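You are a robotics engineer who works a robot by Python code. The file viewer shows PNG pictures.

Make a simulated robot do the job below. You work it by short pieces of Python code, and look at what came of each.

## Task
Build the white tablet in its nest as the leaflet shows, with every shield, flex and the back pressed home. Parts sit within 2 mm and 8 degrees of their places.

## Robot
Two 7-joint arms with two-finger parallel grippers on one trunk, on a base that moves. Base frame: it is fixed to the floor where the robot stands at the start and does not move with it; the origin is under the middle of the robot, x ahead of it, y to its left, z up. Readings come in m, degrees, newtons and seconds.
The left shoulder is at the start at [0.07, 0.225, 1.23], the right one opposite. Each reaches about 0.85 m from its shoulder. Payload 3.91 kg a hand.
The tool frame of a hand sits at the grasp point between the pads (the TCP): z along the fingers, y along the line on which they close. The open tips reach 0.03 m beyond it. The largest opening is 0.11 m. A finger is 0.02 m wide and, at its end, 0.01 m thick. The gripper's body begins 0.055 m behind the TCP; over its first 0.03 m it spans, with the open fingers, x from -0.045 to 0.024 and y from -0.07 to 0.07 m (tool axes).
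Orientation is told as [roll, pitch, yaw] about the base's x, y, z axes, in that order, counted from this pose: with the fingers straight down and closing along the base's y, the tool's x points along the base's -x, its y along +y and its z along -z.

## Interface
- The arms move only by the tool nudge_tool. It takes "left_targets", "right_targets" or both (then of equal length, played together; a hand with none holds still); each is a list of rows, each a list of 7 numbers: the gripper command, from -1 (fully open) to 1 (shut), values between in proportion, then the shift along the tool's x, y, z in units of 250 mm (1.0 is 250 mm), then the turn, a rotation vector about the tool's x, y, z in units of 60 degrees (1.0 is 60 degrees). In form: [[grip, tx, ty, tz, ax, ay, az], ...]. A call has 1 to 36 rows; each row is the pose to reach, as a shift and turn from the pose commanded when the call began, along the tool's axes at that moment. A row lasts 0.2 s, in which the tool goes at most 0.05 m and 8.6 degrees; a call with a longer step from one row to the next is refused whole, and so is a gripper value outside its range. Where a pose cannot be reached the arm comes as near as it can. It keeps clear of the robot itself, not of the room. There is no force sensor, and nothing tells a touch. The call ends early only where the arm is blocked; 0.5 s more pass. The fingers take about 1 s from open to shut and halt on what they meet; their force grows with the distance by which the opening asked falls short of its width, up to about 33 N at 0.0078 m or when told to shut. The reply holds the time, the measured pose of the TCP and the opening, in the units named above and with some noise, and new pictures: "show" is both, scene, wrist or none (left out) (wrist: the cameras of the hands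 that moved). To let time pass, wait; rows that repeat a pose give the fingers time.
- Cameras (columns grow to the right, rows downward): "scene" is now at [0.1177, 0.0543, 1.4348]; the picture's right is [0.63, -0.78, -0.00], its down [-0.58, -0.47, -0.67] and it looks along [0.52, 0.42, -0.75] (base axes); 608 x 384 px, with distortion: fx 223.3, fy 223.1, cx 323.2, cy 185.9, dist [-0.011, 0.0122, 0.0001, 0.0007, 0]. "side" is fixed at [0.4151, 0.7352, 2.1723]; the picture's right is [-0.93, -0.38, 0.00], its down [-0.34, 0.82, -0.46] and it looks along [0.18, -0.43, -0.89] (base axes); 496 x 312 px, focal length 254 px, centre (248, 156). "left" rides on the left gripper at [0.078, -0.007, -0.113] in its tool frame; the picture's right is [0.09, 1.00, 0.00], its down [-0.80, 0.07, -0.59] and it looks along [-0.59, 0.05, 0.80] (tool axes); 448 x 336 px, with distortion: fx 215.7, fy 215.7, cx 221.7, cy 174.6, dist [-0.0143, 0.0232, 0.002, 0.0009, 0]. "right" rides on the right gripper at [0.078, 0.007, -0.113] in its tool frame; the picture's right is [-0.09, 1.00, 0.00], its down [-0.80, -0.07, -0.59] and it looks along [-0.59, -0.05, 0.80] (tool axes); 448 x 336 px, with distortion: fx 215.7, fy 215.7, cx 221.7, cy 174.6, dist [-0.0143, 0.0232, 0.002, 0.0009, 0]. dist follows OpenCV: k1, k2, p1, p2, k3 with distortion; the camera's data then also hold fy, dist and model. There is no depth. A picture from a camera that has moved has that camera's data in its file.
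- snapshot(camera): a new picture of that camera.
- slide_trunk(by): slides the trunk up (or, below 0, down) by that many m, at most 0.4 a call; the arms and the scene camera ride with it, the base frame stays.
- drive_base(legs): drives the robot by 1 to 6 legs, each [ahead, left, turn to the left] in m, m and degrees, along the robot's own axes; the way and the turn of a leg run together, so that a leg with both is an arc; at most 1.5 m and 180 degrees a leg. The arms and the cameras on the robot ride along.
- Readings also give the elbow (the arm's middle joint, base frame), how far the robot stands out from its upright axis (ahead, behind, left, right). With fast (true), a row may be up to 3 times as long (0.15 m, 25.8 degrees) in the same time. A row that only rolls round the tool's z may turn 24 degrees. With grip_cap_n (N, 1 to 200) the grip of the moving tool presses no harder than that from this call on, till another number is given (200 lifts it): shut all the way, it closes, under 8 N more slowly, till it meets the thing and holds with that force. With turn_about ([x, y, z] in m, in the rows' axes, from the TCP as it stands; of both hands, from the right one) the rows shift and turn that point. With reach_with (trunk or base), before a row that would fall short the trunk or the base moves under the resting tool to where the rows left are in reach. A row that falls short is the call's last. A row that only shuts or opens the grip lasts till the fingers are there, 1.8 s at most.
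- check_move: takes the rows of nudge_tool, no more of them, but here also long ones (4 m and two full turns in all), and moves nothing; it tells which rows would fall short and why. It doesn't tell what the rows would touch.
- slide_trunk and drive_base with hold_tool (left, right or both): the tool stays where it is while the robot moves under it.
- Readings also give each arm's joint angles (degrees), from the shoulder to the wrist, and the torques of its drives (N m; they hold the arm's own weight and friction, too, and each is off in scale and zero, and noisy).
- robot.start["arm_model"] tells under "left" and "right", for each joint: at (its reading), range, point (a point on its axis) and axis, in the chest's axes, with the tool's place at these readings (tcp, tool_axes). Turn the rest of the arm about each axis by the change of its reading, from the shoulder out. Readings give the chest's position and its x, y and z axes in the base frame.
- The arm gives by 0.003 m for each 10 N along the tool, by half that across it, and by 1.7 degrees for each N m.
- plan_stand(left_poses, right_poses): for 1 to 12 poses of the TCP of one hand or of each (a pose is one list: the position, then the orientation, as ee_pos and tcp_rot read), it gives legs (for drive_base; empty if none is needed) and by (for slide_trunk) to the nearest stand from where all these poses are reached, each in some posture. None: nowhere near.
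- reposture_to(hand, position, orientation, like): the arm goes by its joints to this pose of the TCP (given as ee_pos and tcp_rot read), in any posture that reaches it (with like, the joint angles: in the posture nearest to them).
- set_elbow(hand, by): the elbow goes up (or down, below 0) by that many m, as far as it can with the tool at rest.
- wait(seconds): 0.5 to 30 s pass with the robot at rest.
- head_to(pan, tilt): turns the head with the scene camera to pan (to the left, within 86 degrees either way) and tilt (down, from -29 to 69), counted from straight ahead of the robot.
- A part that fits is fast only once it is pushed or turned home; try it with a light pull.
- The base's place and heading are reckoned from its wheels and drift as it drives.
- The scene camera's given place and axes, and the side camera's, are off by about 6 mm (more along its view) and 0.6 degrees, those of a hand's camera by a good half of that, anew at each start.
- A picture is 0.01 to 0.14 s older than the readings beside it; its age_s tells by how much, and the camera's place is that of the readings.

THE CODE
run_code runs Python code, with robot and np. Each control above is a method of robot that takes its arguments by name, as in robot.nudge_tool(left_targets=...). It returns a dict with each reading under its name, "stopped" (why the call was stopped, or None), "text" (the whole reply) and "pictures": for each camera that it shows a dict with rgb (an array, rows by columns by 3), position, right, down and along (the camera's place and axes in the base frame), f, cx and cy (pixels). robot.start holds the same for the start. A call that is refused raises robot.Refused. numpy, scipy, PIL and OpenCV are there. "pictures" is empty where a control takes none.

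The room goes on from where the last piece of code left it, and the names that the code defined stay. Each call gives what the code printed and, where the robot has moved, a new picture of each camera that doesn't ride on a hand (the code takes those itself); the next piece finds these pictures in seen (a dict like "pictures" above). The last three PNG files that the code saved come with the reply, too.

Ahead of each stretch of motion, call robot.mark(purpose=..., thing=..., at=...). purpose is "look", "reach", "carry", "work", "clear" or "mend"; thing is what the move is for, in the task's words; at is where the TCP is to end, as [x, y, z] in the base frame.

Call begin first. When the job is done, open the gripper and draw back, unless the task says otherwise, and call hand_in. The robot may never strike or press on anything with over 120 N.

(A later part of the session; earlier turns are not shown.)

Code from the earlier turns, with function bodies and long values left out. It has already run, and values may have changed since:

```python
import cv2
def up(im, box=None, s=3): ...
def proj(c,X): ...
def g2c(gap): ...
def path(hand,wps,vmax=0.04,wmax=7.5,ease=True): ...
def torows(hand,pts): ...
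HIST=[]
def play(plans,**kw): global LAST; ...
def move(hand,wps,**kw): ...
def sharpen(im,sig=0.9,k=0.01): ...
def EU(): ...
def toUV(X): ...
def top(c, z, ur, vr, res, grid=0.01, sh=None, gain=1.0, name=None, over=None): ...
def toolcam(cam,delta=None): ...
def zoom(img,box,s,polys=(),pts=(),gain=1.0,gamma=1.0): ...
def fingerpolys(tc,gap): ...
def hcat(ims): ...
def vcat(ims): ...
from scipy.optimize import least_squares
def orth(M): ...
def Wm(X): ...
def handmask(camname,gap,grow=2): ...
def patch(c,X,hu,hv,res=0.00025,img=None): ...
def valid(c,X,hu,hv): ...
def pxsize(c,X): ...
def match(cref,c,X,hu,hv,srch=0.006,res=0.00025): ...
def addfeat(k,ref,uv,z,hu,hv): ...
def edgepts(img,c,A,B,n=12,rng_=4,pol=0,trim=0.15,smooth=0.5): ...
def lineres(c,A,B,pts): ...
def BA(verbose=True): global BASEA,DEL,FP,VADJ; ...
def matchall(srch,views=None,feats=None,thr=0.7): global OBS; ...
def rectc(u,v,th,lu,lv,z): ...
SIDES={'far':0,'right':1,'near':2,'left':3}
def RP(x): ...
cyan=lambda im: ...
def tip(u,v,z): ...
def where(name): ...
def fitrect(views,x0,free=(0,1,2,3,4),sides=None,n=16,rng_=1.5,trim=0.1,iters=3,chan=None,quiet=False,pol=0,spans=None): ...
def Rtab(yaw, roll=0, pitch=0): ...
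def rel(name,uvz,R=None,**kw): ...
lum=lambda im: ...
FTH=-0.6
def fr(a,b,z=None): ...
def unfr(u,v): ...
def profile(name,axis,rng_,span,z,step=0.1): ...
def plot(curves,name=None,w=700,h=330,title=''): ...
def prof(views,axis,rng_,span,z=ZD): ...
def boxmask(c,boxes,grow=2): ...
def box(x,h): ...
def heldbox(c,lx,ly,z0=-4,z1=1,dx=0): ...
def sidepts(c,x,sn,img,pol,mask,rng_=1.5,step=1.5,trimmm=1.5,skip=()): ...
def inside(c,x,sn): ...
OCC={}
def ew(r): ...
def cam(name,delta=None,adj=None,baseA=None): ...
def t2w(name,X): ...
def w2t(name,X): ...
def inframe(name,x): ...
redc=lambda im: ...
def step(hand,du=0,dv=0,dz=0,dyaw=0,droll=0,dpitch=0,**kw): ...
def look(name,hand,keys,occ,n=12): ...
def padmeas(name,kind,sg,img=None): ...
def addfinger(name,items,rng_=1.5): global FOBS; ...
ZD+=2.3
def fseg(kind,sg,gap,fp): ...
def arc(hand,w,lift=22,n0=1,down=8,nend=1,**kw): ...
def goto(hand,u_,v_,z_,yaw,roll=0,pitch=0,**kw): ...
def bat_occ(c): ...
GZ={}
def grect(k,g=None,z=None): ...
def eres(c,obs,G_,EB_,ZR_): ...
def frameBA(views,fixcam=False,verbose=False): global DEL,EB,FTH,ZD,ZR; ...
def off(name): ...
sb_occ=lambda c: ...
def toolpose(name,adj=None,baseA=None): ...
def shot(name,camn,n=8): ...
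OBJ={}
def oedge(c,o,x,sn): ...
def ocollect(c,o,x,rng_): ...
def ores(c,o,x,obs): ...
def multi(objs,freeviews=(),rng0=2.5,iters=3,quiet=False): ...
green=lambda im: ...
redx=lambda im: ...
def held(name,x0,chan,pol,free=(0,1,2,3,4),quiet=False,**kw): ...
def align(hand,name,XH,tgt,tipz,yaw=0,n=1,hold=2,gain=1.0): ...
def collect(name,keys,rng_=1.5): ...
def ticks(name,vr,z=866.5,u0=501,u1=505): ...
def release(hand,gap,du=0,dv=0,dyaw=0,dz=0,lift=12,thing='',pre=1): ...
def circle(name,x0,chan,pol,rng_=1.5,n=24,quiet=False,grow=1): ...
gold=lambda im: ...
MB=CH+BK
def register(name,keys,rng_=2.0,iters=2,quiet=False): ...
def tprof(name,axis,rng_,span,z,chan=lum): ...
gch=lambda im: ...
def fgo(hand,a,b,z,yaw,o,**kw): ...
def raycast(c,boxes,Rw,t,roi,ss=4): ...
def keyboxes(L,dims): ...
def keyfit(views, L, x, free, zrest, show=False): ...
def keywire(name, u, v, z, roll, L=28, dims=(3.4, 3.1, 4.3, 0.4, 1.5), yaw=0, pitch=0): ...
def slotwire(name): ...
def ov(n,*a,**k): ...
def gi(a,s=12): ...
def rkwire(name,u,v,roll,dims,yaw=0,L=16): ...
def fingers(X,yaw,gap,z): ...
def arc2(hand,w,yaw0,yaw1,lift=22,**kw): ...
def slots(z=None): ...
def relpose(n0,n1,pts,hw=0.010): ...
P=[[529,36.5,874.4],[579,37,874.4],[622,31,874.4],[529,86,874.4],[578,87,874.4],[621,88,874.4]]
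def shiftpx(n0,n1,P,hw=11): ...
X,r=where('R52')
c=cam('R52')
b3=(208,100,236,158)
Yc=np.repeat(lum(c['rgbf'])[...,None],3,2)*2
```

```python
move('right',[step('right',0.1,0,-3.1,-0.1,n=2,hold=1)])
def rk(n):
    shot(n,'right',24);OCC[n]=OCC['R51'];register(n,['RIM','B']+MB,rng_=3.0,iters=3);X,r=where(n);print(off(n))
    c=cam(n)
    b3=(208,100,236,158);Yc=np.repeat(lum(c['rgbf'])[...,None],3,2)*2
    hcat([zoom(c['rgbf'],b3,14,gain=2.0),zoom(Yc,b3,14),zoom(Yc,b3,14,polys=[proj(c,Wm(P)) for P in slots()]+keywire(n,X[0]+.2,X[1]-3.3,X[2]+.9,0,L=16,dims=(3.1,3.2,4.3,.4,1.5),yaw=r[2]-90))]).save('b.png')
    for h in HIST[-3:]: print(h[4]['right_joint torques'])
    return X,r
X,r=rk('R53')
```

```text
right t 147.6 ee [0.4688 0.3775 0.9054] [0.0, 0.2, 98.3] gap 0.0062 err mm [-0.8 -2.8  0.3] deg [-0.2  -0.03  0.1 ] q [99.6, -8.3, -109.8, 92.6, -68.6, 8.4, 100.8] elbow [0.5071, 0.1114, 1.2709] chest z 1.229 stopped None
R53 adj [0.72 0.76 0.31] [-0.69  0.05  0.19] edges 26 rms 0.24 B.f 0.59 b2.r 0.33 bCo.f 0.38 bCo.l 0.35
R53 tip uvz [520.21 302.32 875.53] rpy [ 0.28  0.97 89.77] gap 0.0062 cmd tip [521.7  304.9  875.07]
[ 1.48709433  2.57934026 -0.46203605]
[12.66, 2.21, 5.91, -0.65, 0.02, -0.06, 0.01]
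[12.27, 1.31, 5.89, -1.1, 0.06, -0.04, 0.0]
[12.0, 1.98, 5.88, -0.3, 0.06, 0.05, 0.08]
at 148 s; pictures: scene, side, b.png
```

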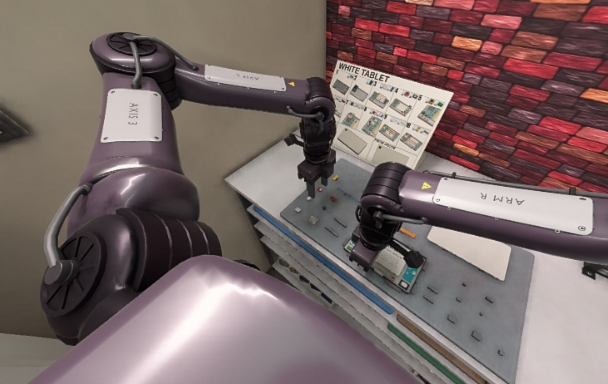

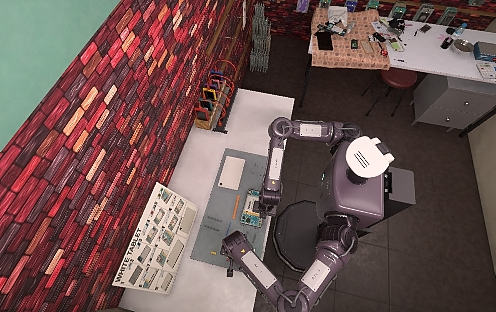

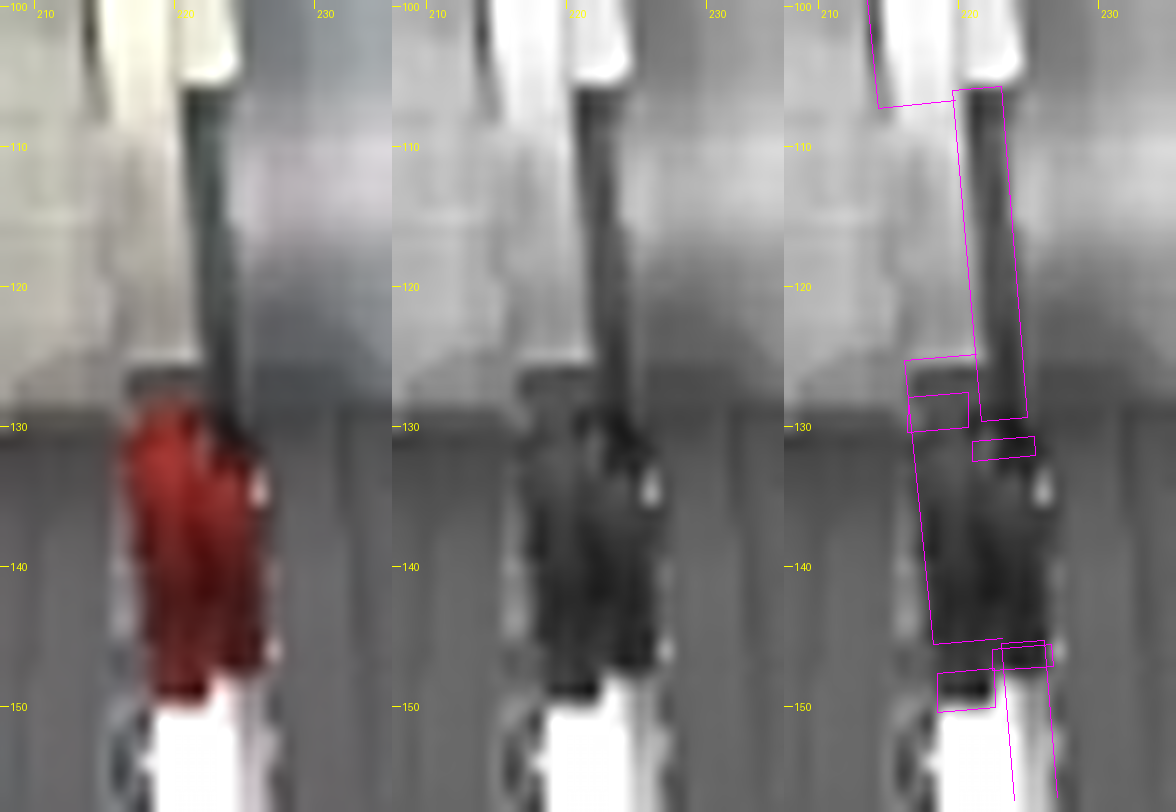

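```python
move('right',[step('right',0.0,0.15,-2.1,0,n=2,hold=1)])
X,r=rk('R54')
```

```text
right t 148.6 ee [0.4683 0.3795 0.9035] [0.2, 0.2, 98.4] gap 0.0062 err mm [-1.3 -1.   0.5] deg [-0.23  0.17  0.2 ] q [99.4, -8.5, -110.0, 92.1, -68.4, 8.4, 100.5] elbow [0.5067, 0.1128, 1.27] chest z 1.229 stopped None
R54 adj [0.85 0.88 0.48] [-0.76  0.1   0.19] edges 26 rms 0.22 B.f 0.58 bCo.f 0.33 bCo.n -0.32
R54 tip uvz [520.55 302.96 873.65] rpy [ 0.41  0.97 89.83] gap 0.0062 cmd tip [521.7  305.05 872.97]
[ 1.15248085  2.09149039 -0.67991462]
[12.27, 1.31, 5.89, -1.1, 0.06, -0.04, 0.0]
[12.0, 1.98, 5.88, -0.3, 0.06, 0.05, 0.08]
[12.58, 1.6, 5.81, -1.14, 0.05, -0.02, 0.02]
at 149 s; pictures: scene, side, b.png
```

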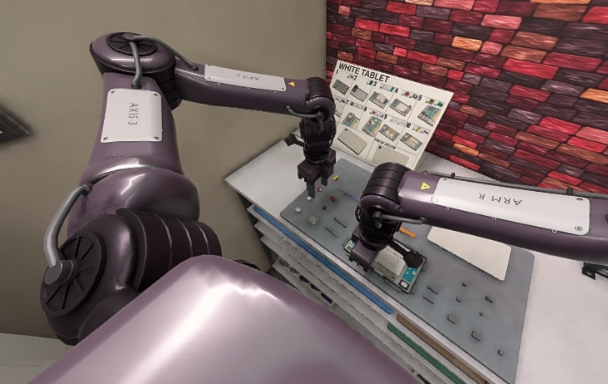

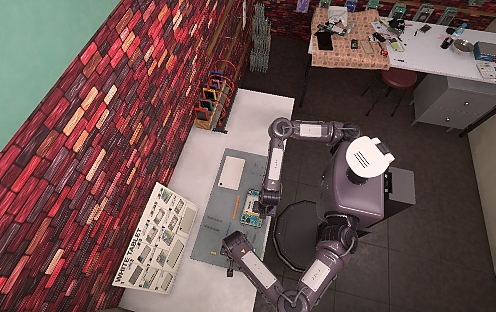

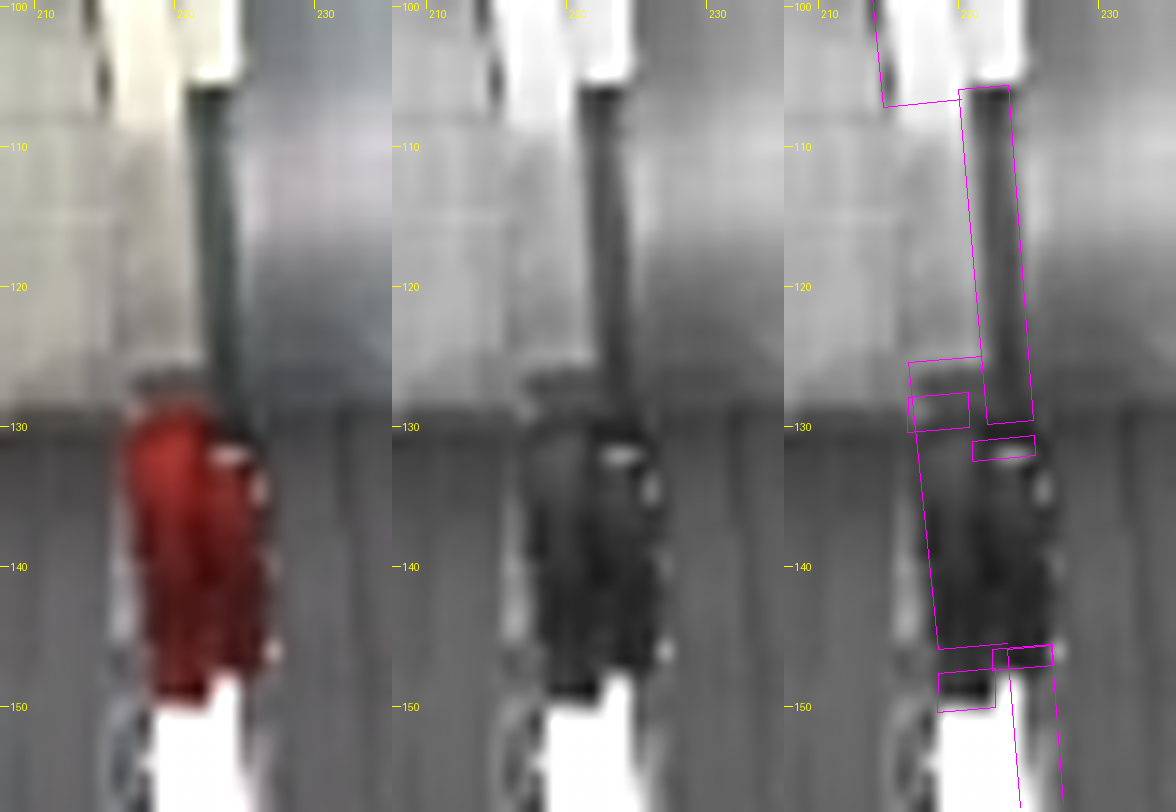

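```python
robot.mark(purpose='clear',thing='red power key',at=list(tip(520.4,302.5,ZD+0.8)))
move('right',[step('right',-0.2,-0.2,0,0,g=g2c(0.0105),gnow=True,hold=3)])
n='R55';shot(n,'right',24);OCC[n]=OCC['R51'];register(n,['RIM','B']+MB,rng_=3.0,iters=3);X,r=where(n);print(off(n))
c=cam(n)
b3=(206,100,236,158);Yc=np.repeat(lum(c['rgbf'])[...,None],3,2)*2
hcat([zoom(c['rgbf'],b3,14,gain=2.0),zoom(Yc,b3,14),zoom(Yc,b3,14,polys=[proj(c,Wm(P)) for P in slots()]+keywire(n,519.8,298.8+.45,ZD-1.8,0,L=16,dims=(3.1,3.2,4.3,.4,1.5),yaw=FTH))]).save('b.png')
```

```text
right t 150.0 ee [0.4689 0.3793 0.9048] [0.2, 0.3, 98.4] gap 0.0102 err mm [-0.5 -0.9  1.8] deg [-0.33  0.15  0.2 ] q [99.4, -8.3, -110.0, 92.3, -68.5, 8.4, 100.5] elbow [0.505, 0.1126, 1.271] chest z 1.229 stopped None
R55 adj [0.49 0.27 0.56] [-0.76 -0.02  0.09] edges 21 rms 0.24 RIM.f -0.32 B.f 0.57 b1.r 0.32 b1.l 0.34
R55 tip uvz [520.76 302.19 873.81] rpy [ 0.35  1.09 89.77] gap 0.0102 cmd tip [521.5  304.85 872.97]
[ 0.74358167  2.66158733 -0.83948408]
at 150 s; pictures: scene, side, b.png
```

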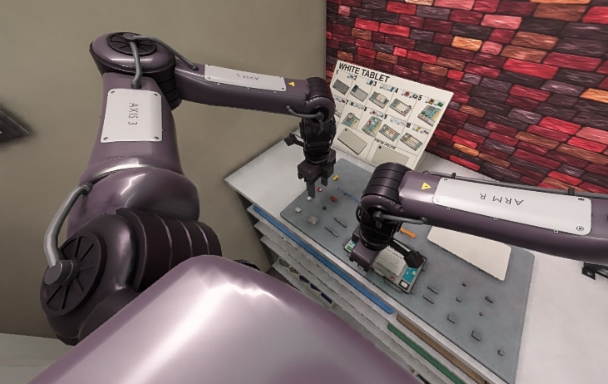

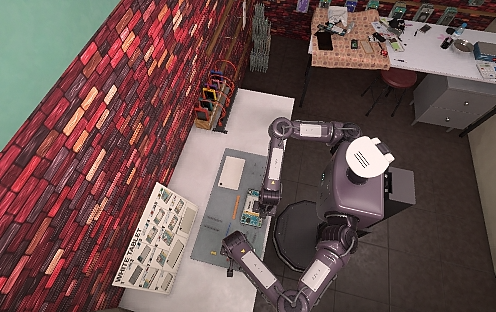

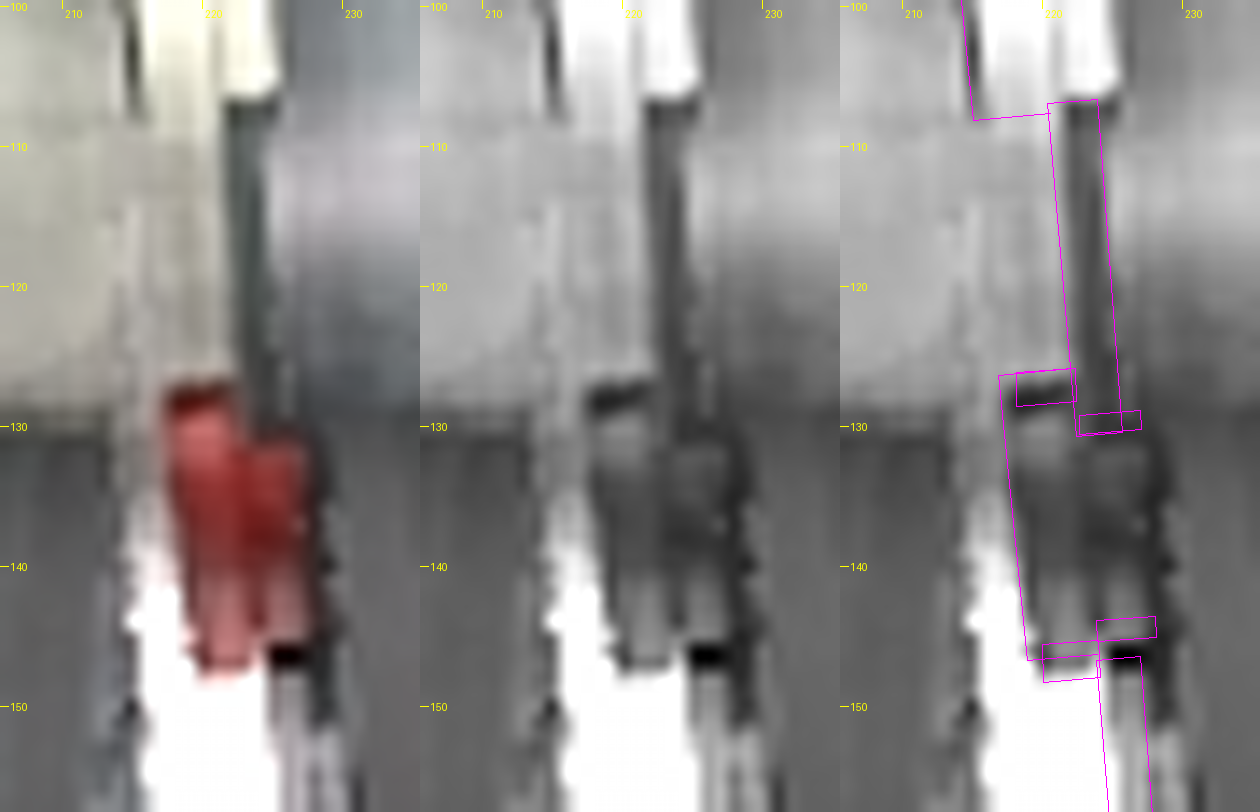

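```python
hcat([up(np.clip(cam(n)['rgbf'],0,255).astype(np.uint8),None,2) for n in ['leaf3','leaf4']]).save('a.png')
shot('L27','left',24);where('L27')
top(cam('L27'),0.8765,(0.51,0.76),(0.36,0.60),0.0002,name='b.png',gain=1.1)
up(np.clip(cam('L27')['rgbf'],0,255).astype(np.uint8),None,3).save('s.png')
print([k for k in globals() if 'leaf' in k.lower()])
```

```text
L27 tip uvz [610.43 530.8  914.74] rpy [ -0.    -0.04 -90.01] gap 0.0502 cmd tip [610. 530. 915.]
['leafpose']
at 150 s; pictures: a.png, b.png, s.png
```

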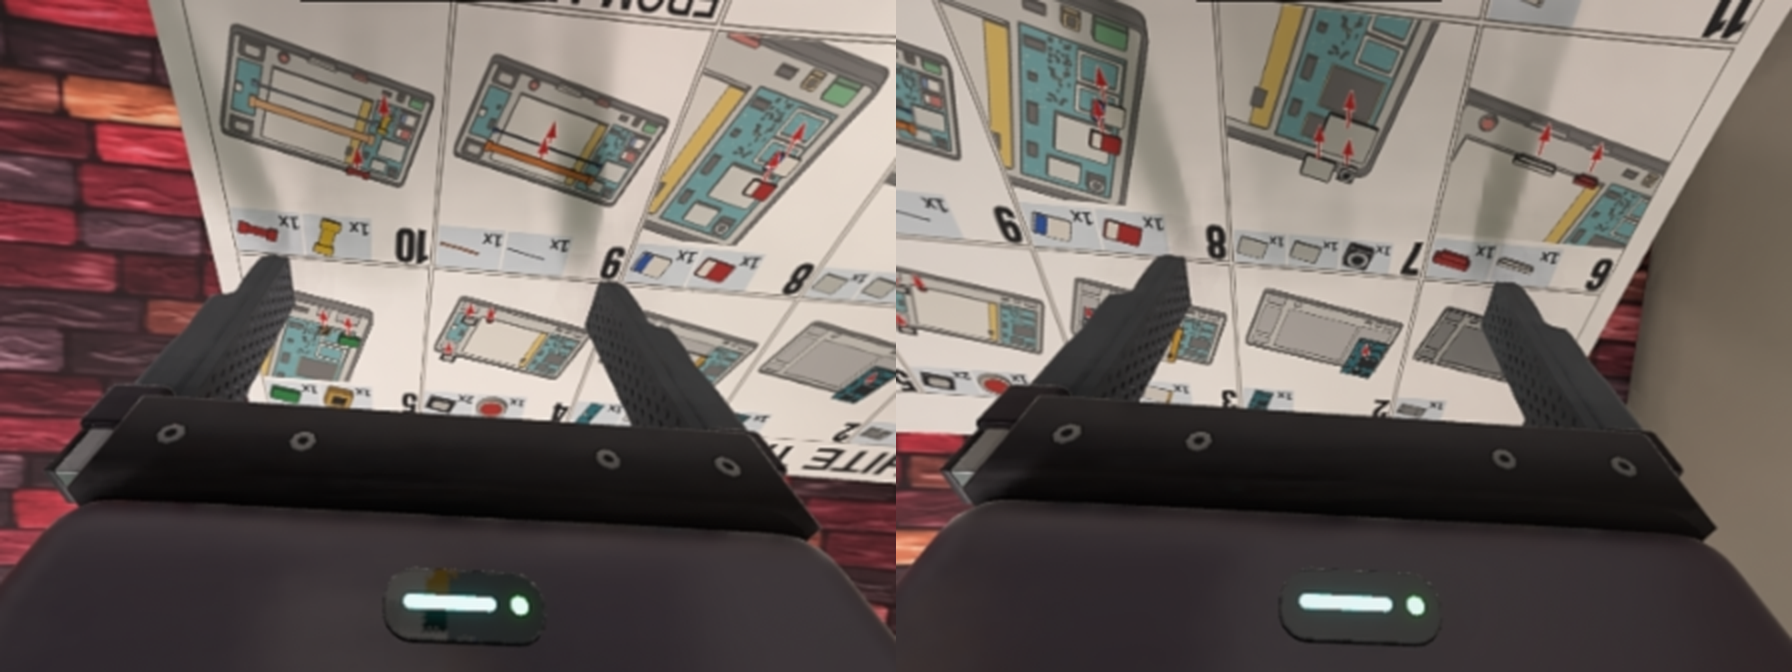

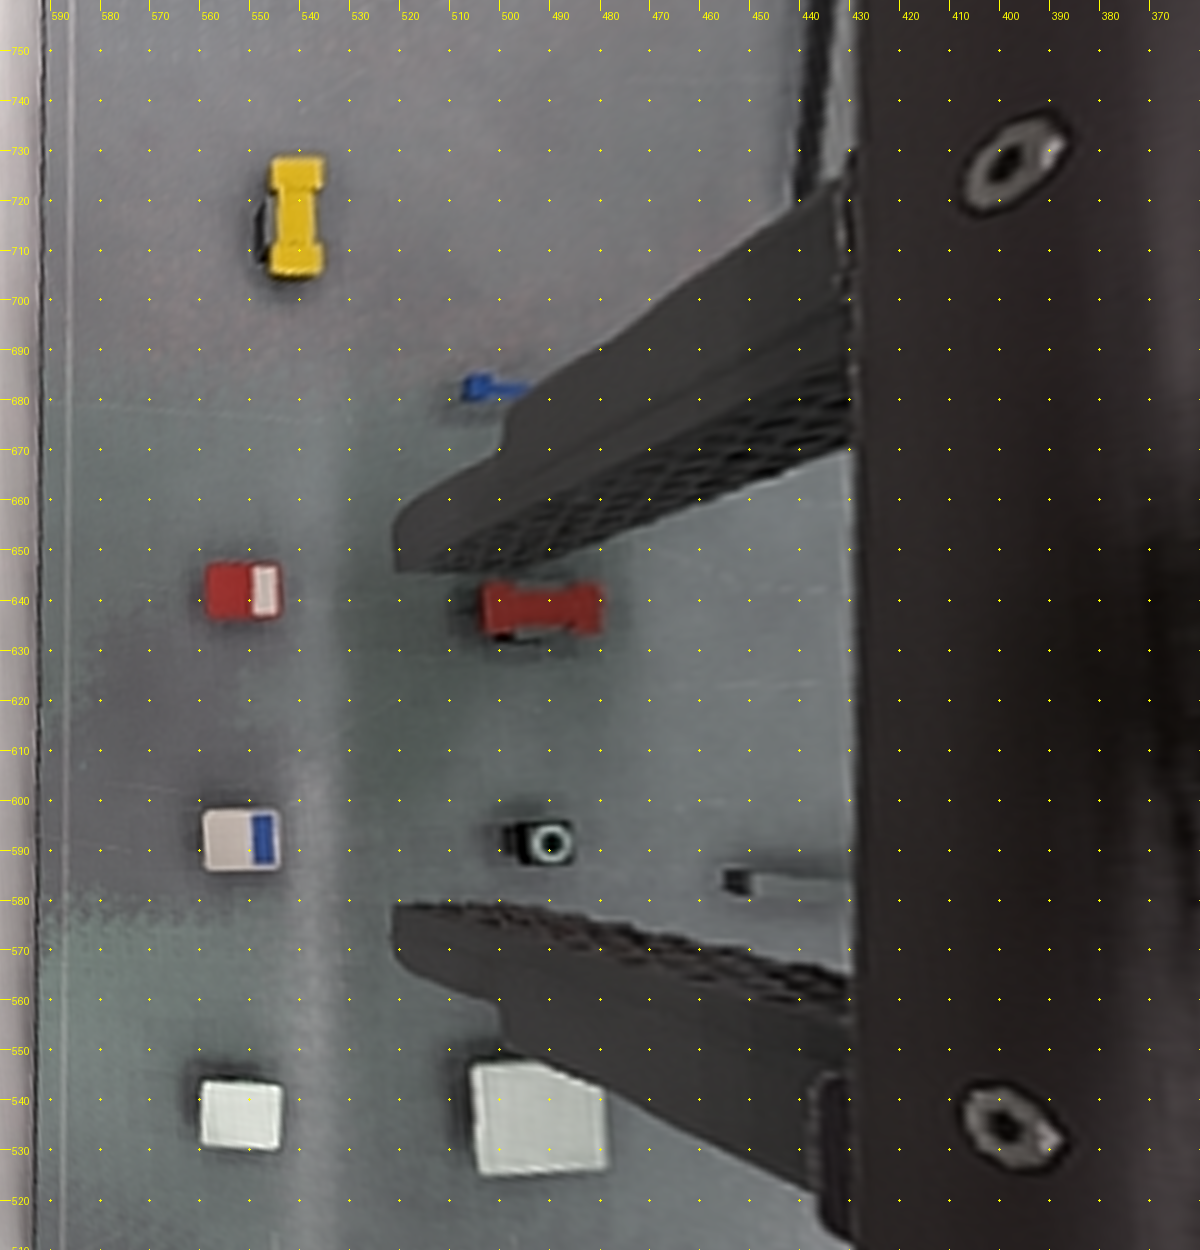

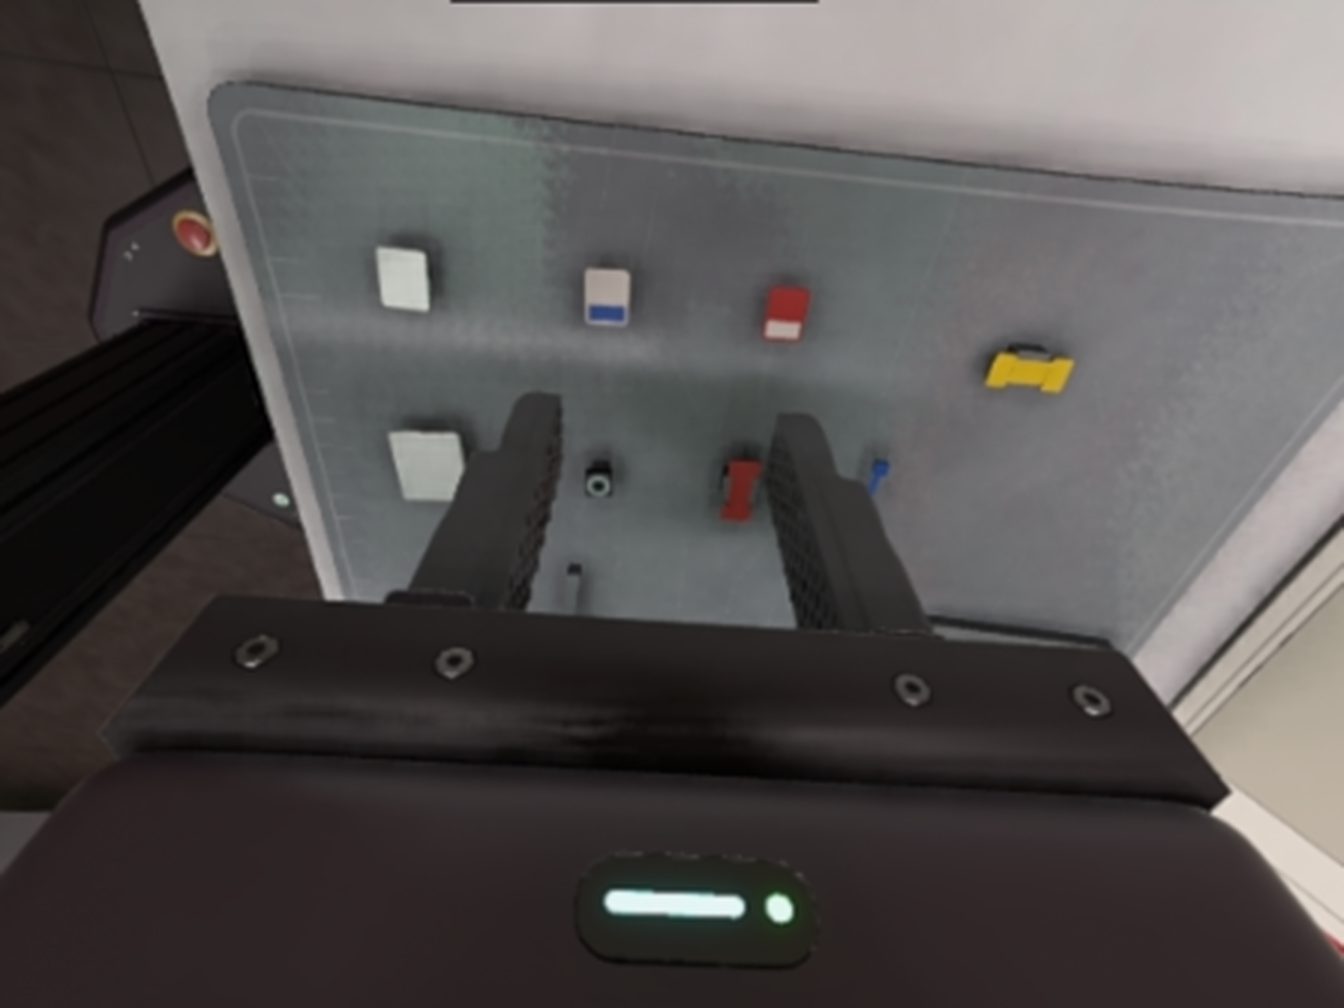

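```python
hcat([top(cam(n),(ZD-0.3)/1e3,(0.535,0.635),(0.315,0.375),0.0001,grid=0.01,gain=1.1) for n in ['R35','R27']]).save('a.png')
c=cam('leaf4');im=sharpen(c['rgbf'],0.7,0.02)
hcat([zoom(im[::-1,::-1],(155,205,295,336),6,gain=1.25),zoom(im[::-1,::-1],(300,205,430,336),6,gain=1.25)]).save('b.png')
```

```text
at 150 s; pictures: a.png, b.png
```

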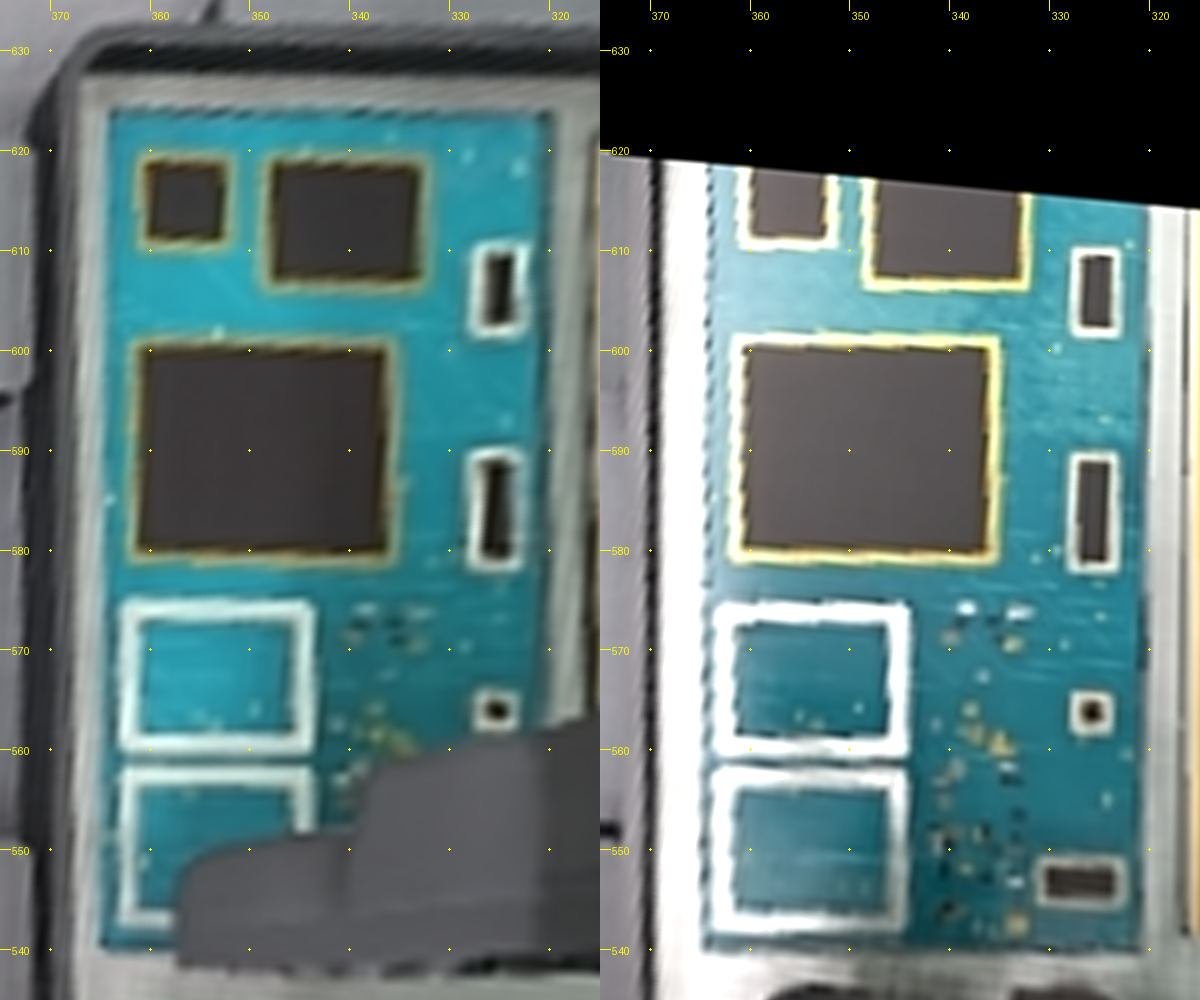

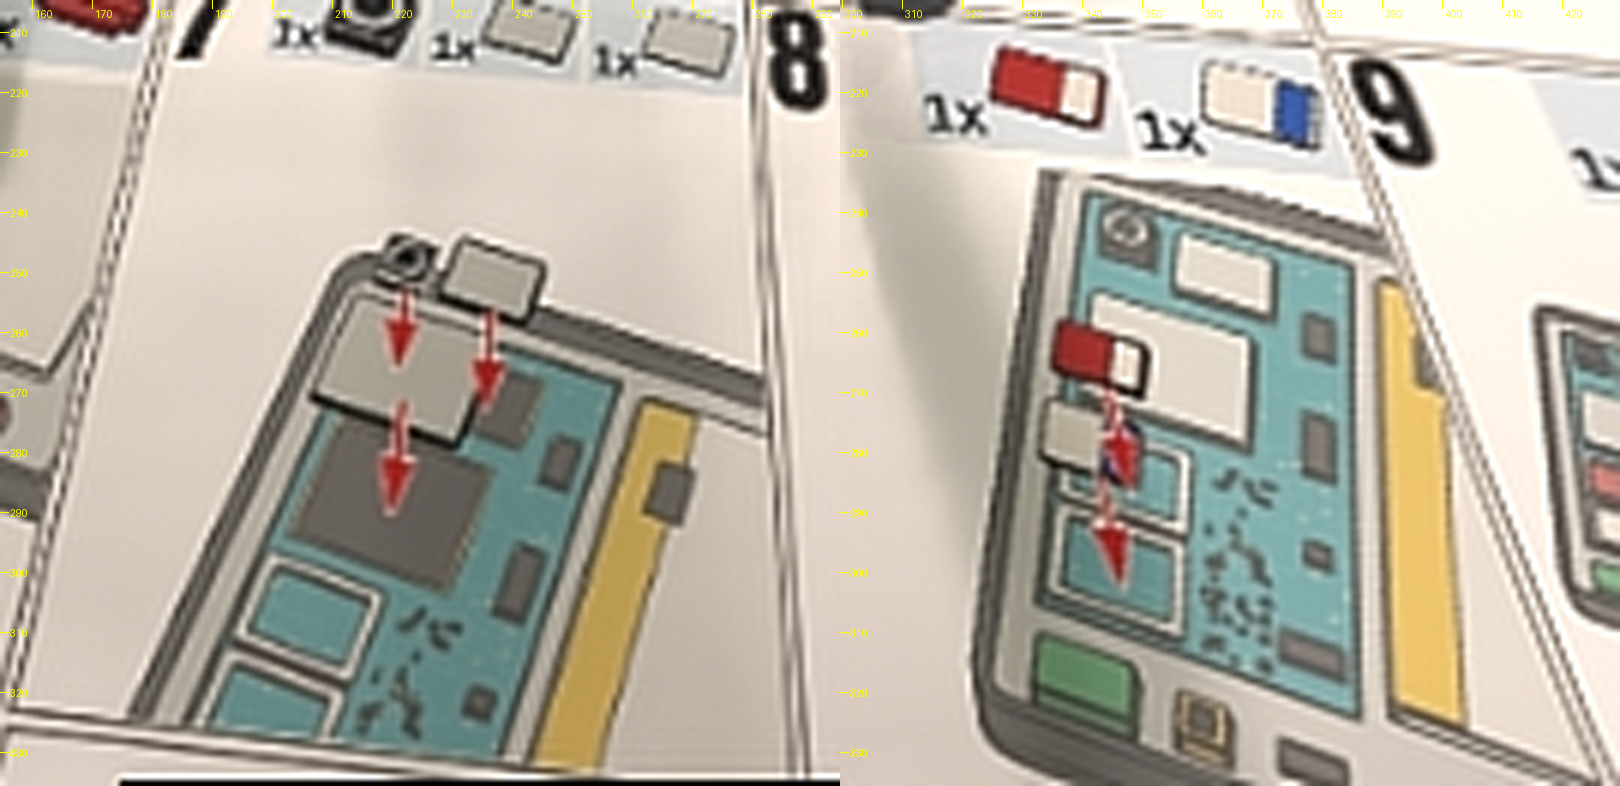

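```python
print(GZ); print(SIDES)
def pv(views,axis,rng_,span,z,chan=lum):
    cs=[]
    for v in views:
        xs,val,_=tprof(v,axis,rng_,span,z,chan);c=cam(v);P=toUV(c['position'])*1e3;i=0 if axis=='u' else 1
        cs.append((xs,val/val.max(),'%s tan %.2f'%(v,(P[i]-np.mean(rng_))/(P[2]-z))))
    return plot(cs,title='%s %s'%(axis,span))
V=['R35','R27','R34','R51','R26']
R_=lambda im:im[...,0]
z=ZD-1.0
vcat([hcat([pv(V,'v',(331,341),(583,597),z,R_),pv(V,'v',(356,366),(583,597),z,R_)]),hcat([pv(V,'u',(575,585),(340,357),z,R_),pv(V,'u',(596,606),(340,357),z,R_)])]).save('a.png')
```

```text
{'cB': np.float64(-0.6830972151906788), 'cM': np.float64(-0.7394468419681239), 'cS': np.float64(-0.6437793249804862), 'sBig': np.float64(0.0707527360443927), 'sCo': np.float64(-0.1815243167095473), 'gN': np.float64(2.627062817638789), 'gF': np.float64(2.1933243579452926), 'b1': np.float64(0.265508755336541), 'b2': np.float64(0.3826413573253131), 'bCo': np.float64(0.6657082175917065), 'b4': np.float64(0.6917895576466647), 'dC': np.float64(0.7274076945747386), 'kF': np.float64(0.4643809576730995), 'kN': np.float64(0.3728382125228443), 'sL': np.float64(2.229590646074294)}
{'far': 0, 'right': 1, 'near': 2, 'left': 3}
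at 150 s; pictures: a.png
```

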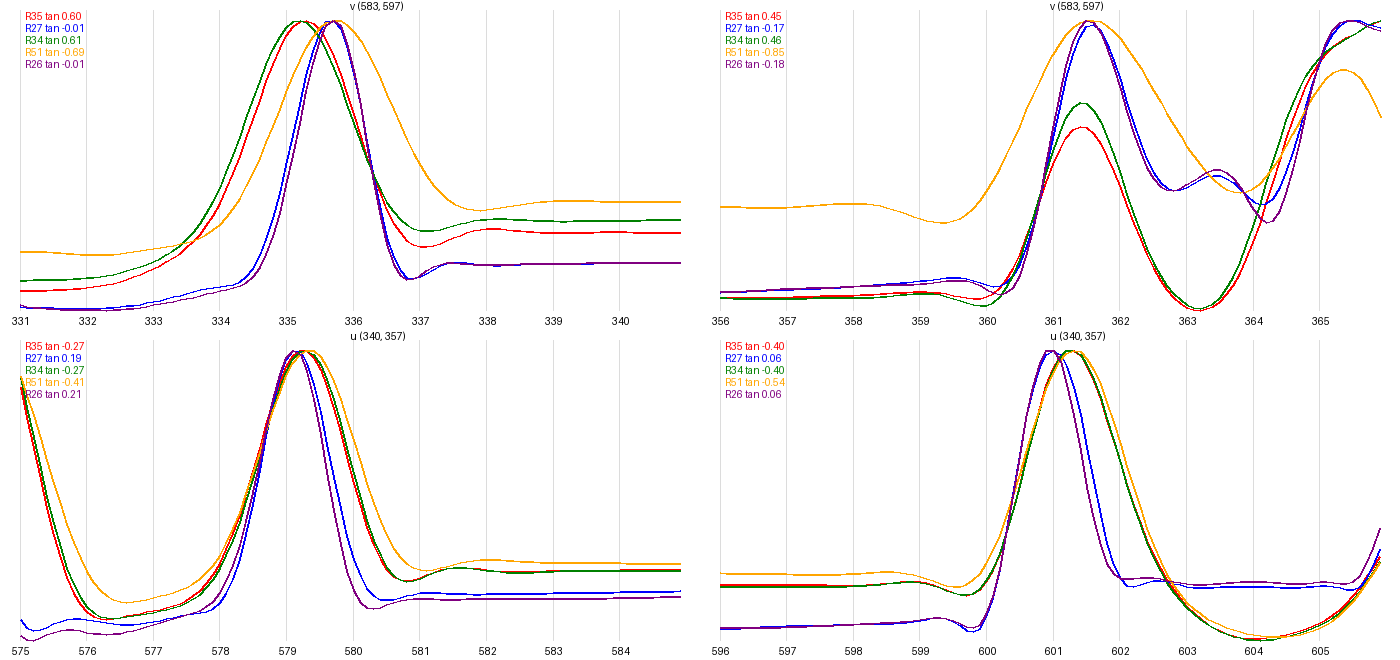

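```python
for nm,x0,ch,pol in [('big',[536.5,491.5,5,22,26,876],lum,1),('small',[537,551.5,-1,13,16,876],lum,1),('wcard',[592,551.5,0,12.3,15,875.5],lambda im:im[...,2],1),('rcard',[642,551.5,0,11,15,875.5],lambda im:im[...,1]*-1+im[...,0],1)]:
    for vs in (['L27'],['L1','L27','leaf5']):
        try:
            print(nm,vs,end=' ');fitrect(vs,x0,free=(0,1,2,3,4) if len(vs)==1 else (0,1,2,3,4,5),chan=ch,pol=pol,rng_=2.5)
        except Exception as e: print('err',e)
hcat([top(cam(n),0.876,(0.515,0.655),(0.47,0.57),0.00022,gain=1.1) for n in ['L1','L2','leaf5']]).save('a.png')
```

```text
big ['L27'] [536.43, 491.81, 3.1, 22.02, 26.15, 876.0] L27.n:15 0.01/0.05 L27.l:12 0.01/0.16
big ['L1', 'L27', 'leaf5'] [537.0, 492.33, 2.82, 21.47, 27.24, 877.87] L1.f:9 0.01/0.03 L1.r:16 -0.00/0.02 L1.n:8 -0.02/0.04 L27.n:14 -0.00/0.05 L27.l:12 -0.00/0.17
small ['L27'] [536.86, 551.79, -2.75, 12.87, 15.81, 876.0] L27.f:16 0.00/0.05 L27.r:16 -0.02/0.01 L27.n:16 -0.02/0.04 L27.l:16 -0.04/0.09
small ['L1', 'L27', 'leaf5'] [536.84, 551.78, -2.75, 12.87, 15.81, 875.95] L27.f:16 0.00/0.05 L27.r:16 -0.02/0.01 L27.n:16 -0.02/0.04 L27.l:16 -0.04/0.09
wcard ['L27'] [592.05, 551.33, 1.25, 12.26, 15.37, 875.5] L27.f:16 0.01/0.07 L27.r:16 -0.01/0.03 L27.n:16 0.05/0.04 L27.l:16 -0.01/0.12
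wcard ['L1', 'L27', 'leaf5'] [592.05, 551.35, 1.25, 12.25, 15.37, 875.57] L27.f:16 0.01/0.07 L27.r:16 -0.01/0.03 L27.n:16 0.05/0.04 L27.l:16 -0.01/0.12
rcard ['L27'] [642.13, 550.67, 0.88, 11.39, 15.75, 875.5] L27.f:16 0.07/0.10 L27.r:16 -0.04/0.05 L27.n:16 -0.04/0.38 L27.l:16 -0.02/0.08
rcard ['L1', 'L27', 'leaf5'] [642.06, 550.78, 0.88, 11.36, 15.72, 875.83] L27.f:16 0.07/0.10 L27.r:16 -0.04/0.05 L27.n:16 -0.04/0.38 L27.l:16 -0.02/0.08
at 150 s; pictures: a.png
```

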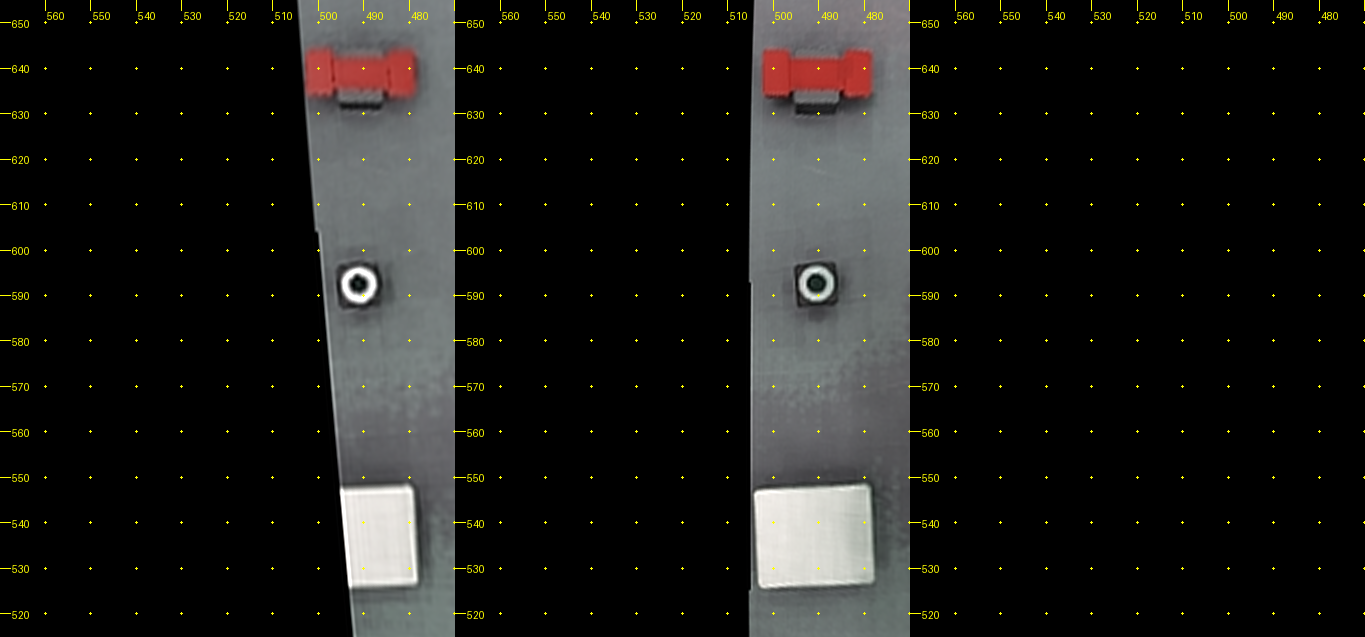

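```python
robot.mark(purpose='clear',thing='red power key',at=list(tip(650,110,935)))
wr=[step('right',0,0,10,n=2),step('right',8,-10,28,n=1),goto('right',650,112,935,-270,v=0.04,g=g2c(0.018))]
pr=path('right',wr)
pl=path('left',[goto('left',540,494,892,-87,g=g2c(0.031),v=0.02),goto('left',536.8,491.0,883,-87,n=2,hold=1)])
print(robot.check_move(right_targets=torows('right',pr))['text'],robot.check_move(left_targets=torows('left',pl))['text'],len(pr),len(pl))
play({'right':pr[:3]})
robot.mark(purpose='reach',thing='big shield',at=list(tip(536.8,491,874.5)))
play({'right':pr[3:],'left':pl},grip_cap_n=8)
shot('L28','left',24);where('L28');shot('R56','right',24);where('R56')
up(np.clip(cam('L28')['rgbf'],0,255).astype(np.uint8),None,2).save('a.png')
up(np.clip(cam('R56')['rgbf'],0,255).astype(np.uint8),None,2).save('b.png')
```

```text
every row is in reach every row is in reach 9 8
right t 151.1 ee [0.4773 0.3691 0.9304] [0.0, 0.2, 98.3] gap 0.0102 err mm [-1.5 -2.5 -0.6] deg [-0.2  -0.03  0.1 ] q [102.2, -5.5, -107.4, 94.3, -70.7, 10.7, 99.7] elbow [0.5083, 0.0946, 1.2869] chest z 1.2281 stopped None
right t 153.8 ee [0.6238 0.2057 0.9665] [0.1, 0.0, 98.6] gap 0.0179 err mm [-1.8 -3.3  1.5] deg [-0.02  0.1  -0.1 ] q [110.3, 22.0, -116.3, 95.9, -69.7, 16.7, 72.4] elbow [0.5113, -0.049, 1.3174] chest z 1.2279 stopped None
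left t 153.8 ee [0.4567 0.5669 0.9122] [0.3, -0.1, -78.2] gap 0.0324 err mm [ 0.3  0.4 -0.8] deg [-0.04 -0.31  0.1 ] q [116.0, 67.4, -130.7, 123.1, -70.7, -1.0, 55.5] elbow [0.2459, 0.7378, 1.2729] chest z 1.2279 stopped None
L28 tip uvz [536.4  491.2  882.22] rpy [  0.23  -0.09 -87.02] gap 0.0324 cmd tip [536.8 491.  883. ]
R56 tip uvz [647.45 109.17 936.22] rpy [ 0.16 -0.02 89.85] gap 0.0179 cmd tip [650. 112. 935.]
at 154 s; pictures: scene, side, a.png, b.png
```

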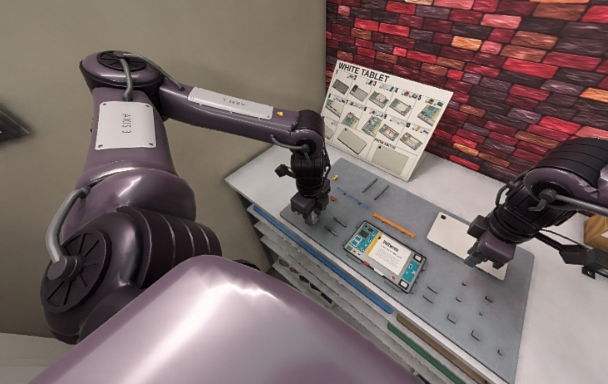

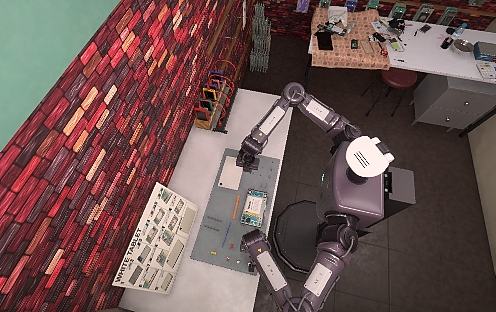

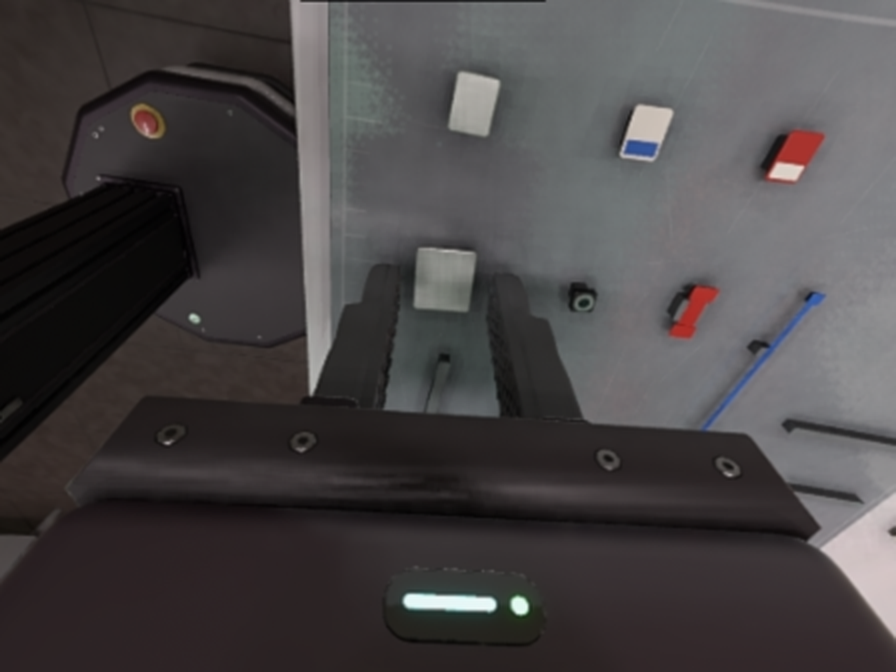

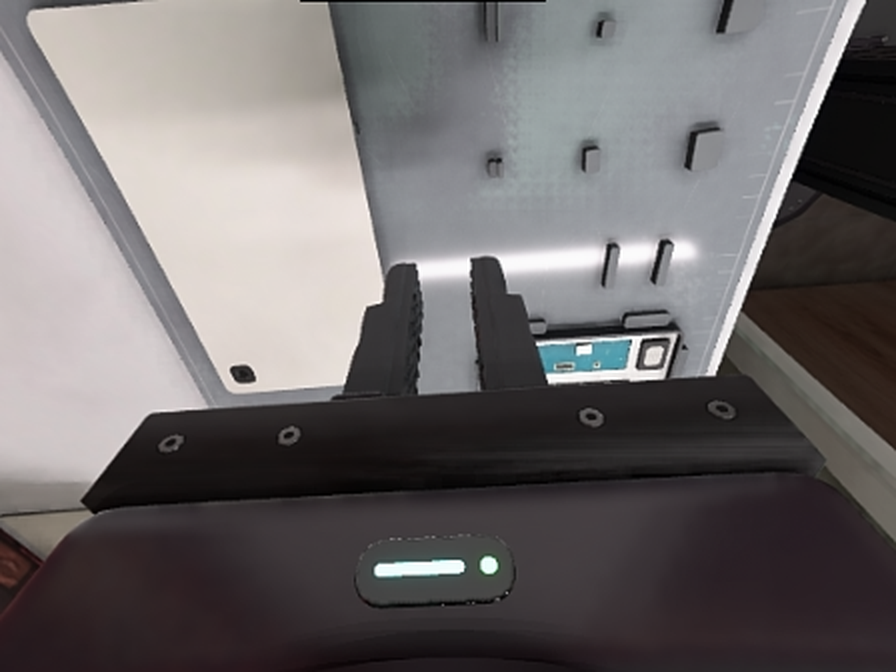

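```python
blue=lambda im:im[...,2]
OBJ['big']=dict(x=np.array([536.5,491.5,3,22,26,876.]),chan=lum,pol=1,trim=2)
OBJ['sml']=dict(x=np.array([536.9,551.8,-2.75,13,16,876.]),chan=lum,pol=1,trim=2)
OBJ['wc']=dict(x=np.array([592.05,551.3,1.25,12.3,15.3,875.5]),chan=redc if False else (lambda im:im[...,0]),pol=1,trim=2,sides=['far','near','left'])
OBJ['rc']=dict(x=np.array([642.1,550.7,.9,11.3,15.5,875.5]),chan=lambda im:im[...,0],pol=1,trim=2)
A=(0,1,2,3,4,5)
multi({'big':(['L2','L27','L28'],A),'sml':(['L27','L28'],A),'wc':(['L27','L28'],(0,1,2,3,5)),'rc':(['L27','L28'],A)})
c=cam('L28');im=sharpen(c['rgbf'],0.7,0.02)
hcat([zoom(im,(200,116,246,164),14,gain=1.4),zoom(im,(276,134,306,164),18,gain=1.8),zoom(im,(326,136,364,176),14,gain=1.4)]).save('a.png')
```

```text
big [536.39, 491.0, 2.79, 22.24, 26.15, 873.49] L2[f-0.17 r0.02 n0.49] L27[n-0.83 l0.51] L28[f0.19 r-0.02 n-0.21 l-0.19]
sml [536.66, 551.88, -2.99, 12.73, 15.63, 875.64] L27[f-0.15 r-0.32 n-0.03 l0.04] L28[f0.09 r0.16 n0.02 l-0.05]
wc [591.96, 551.25, 1.68, 12.41, 15.3, 874.34] L27[f-0.01 n0.10 l0.19] L28[f0.14 n0.01 l-0.15]
rc [642.26, 551.26, 0.25, 10.78, 14.11, 874.31] L27[f-0.06 r-0.26 n0.06 l0.21] L28[f-0.11 r0.21 n-0.36 l-0.19]
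at 154 s; pictures: a.png
```

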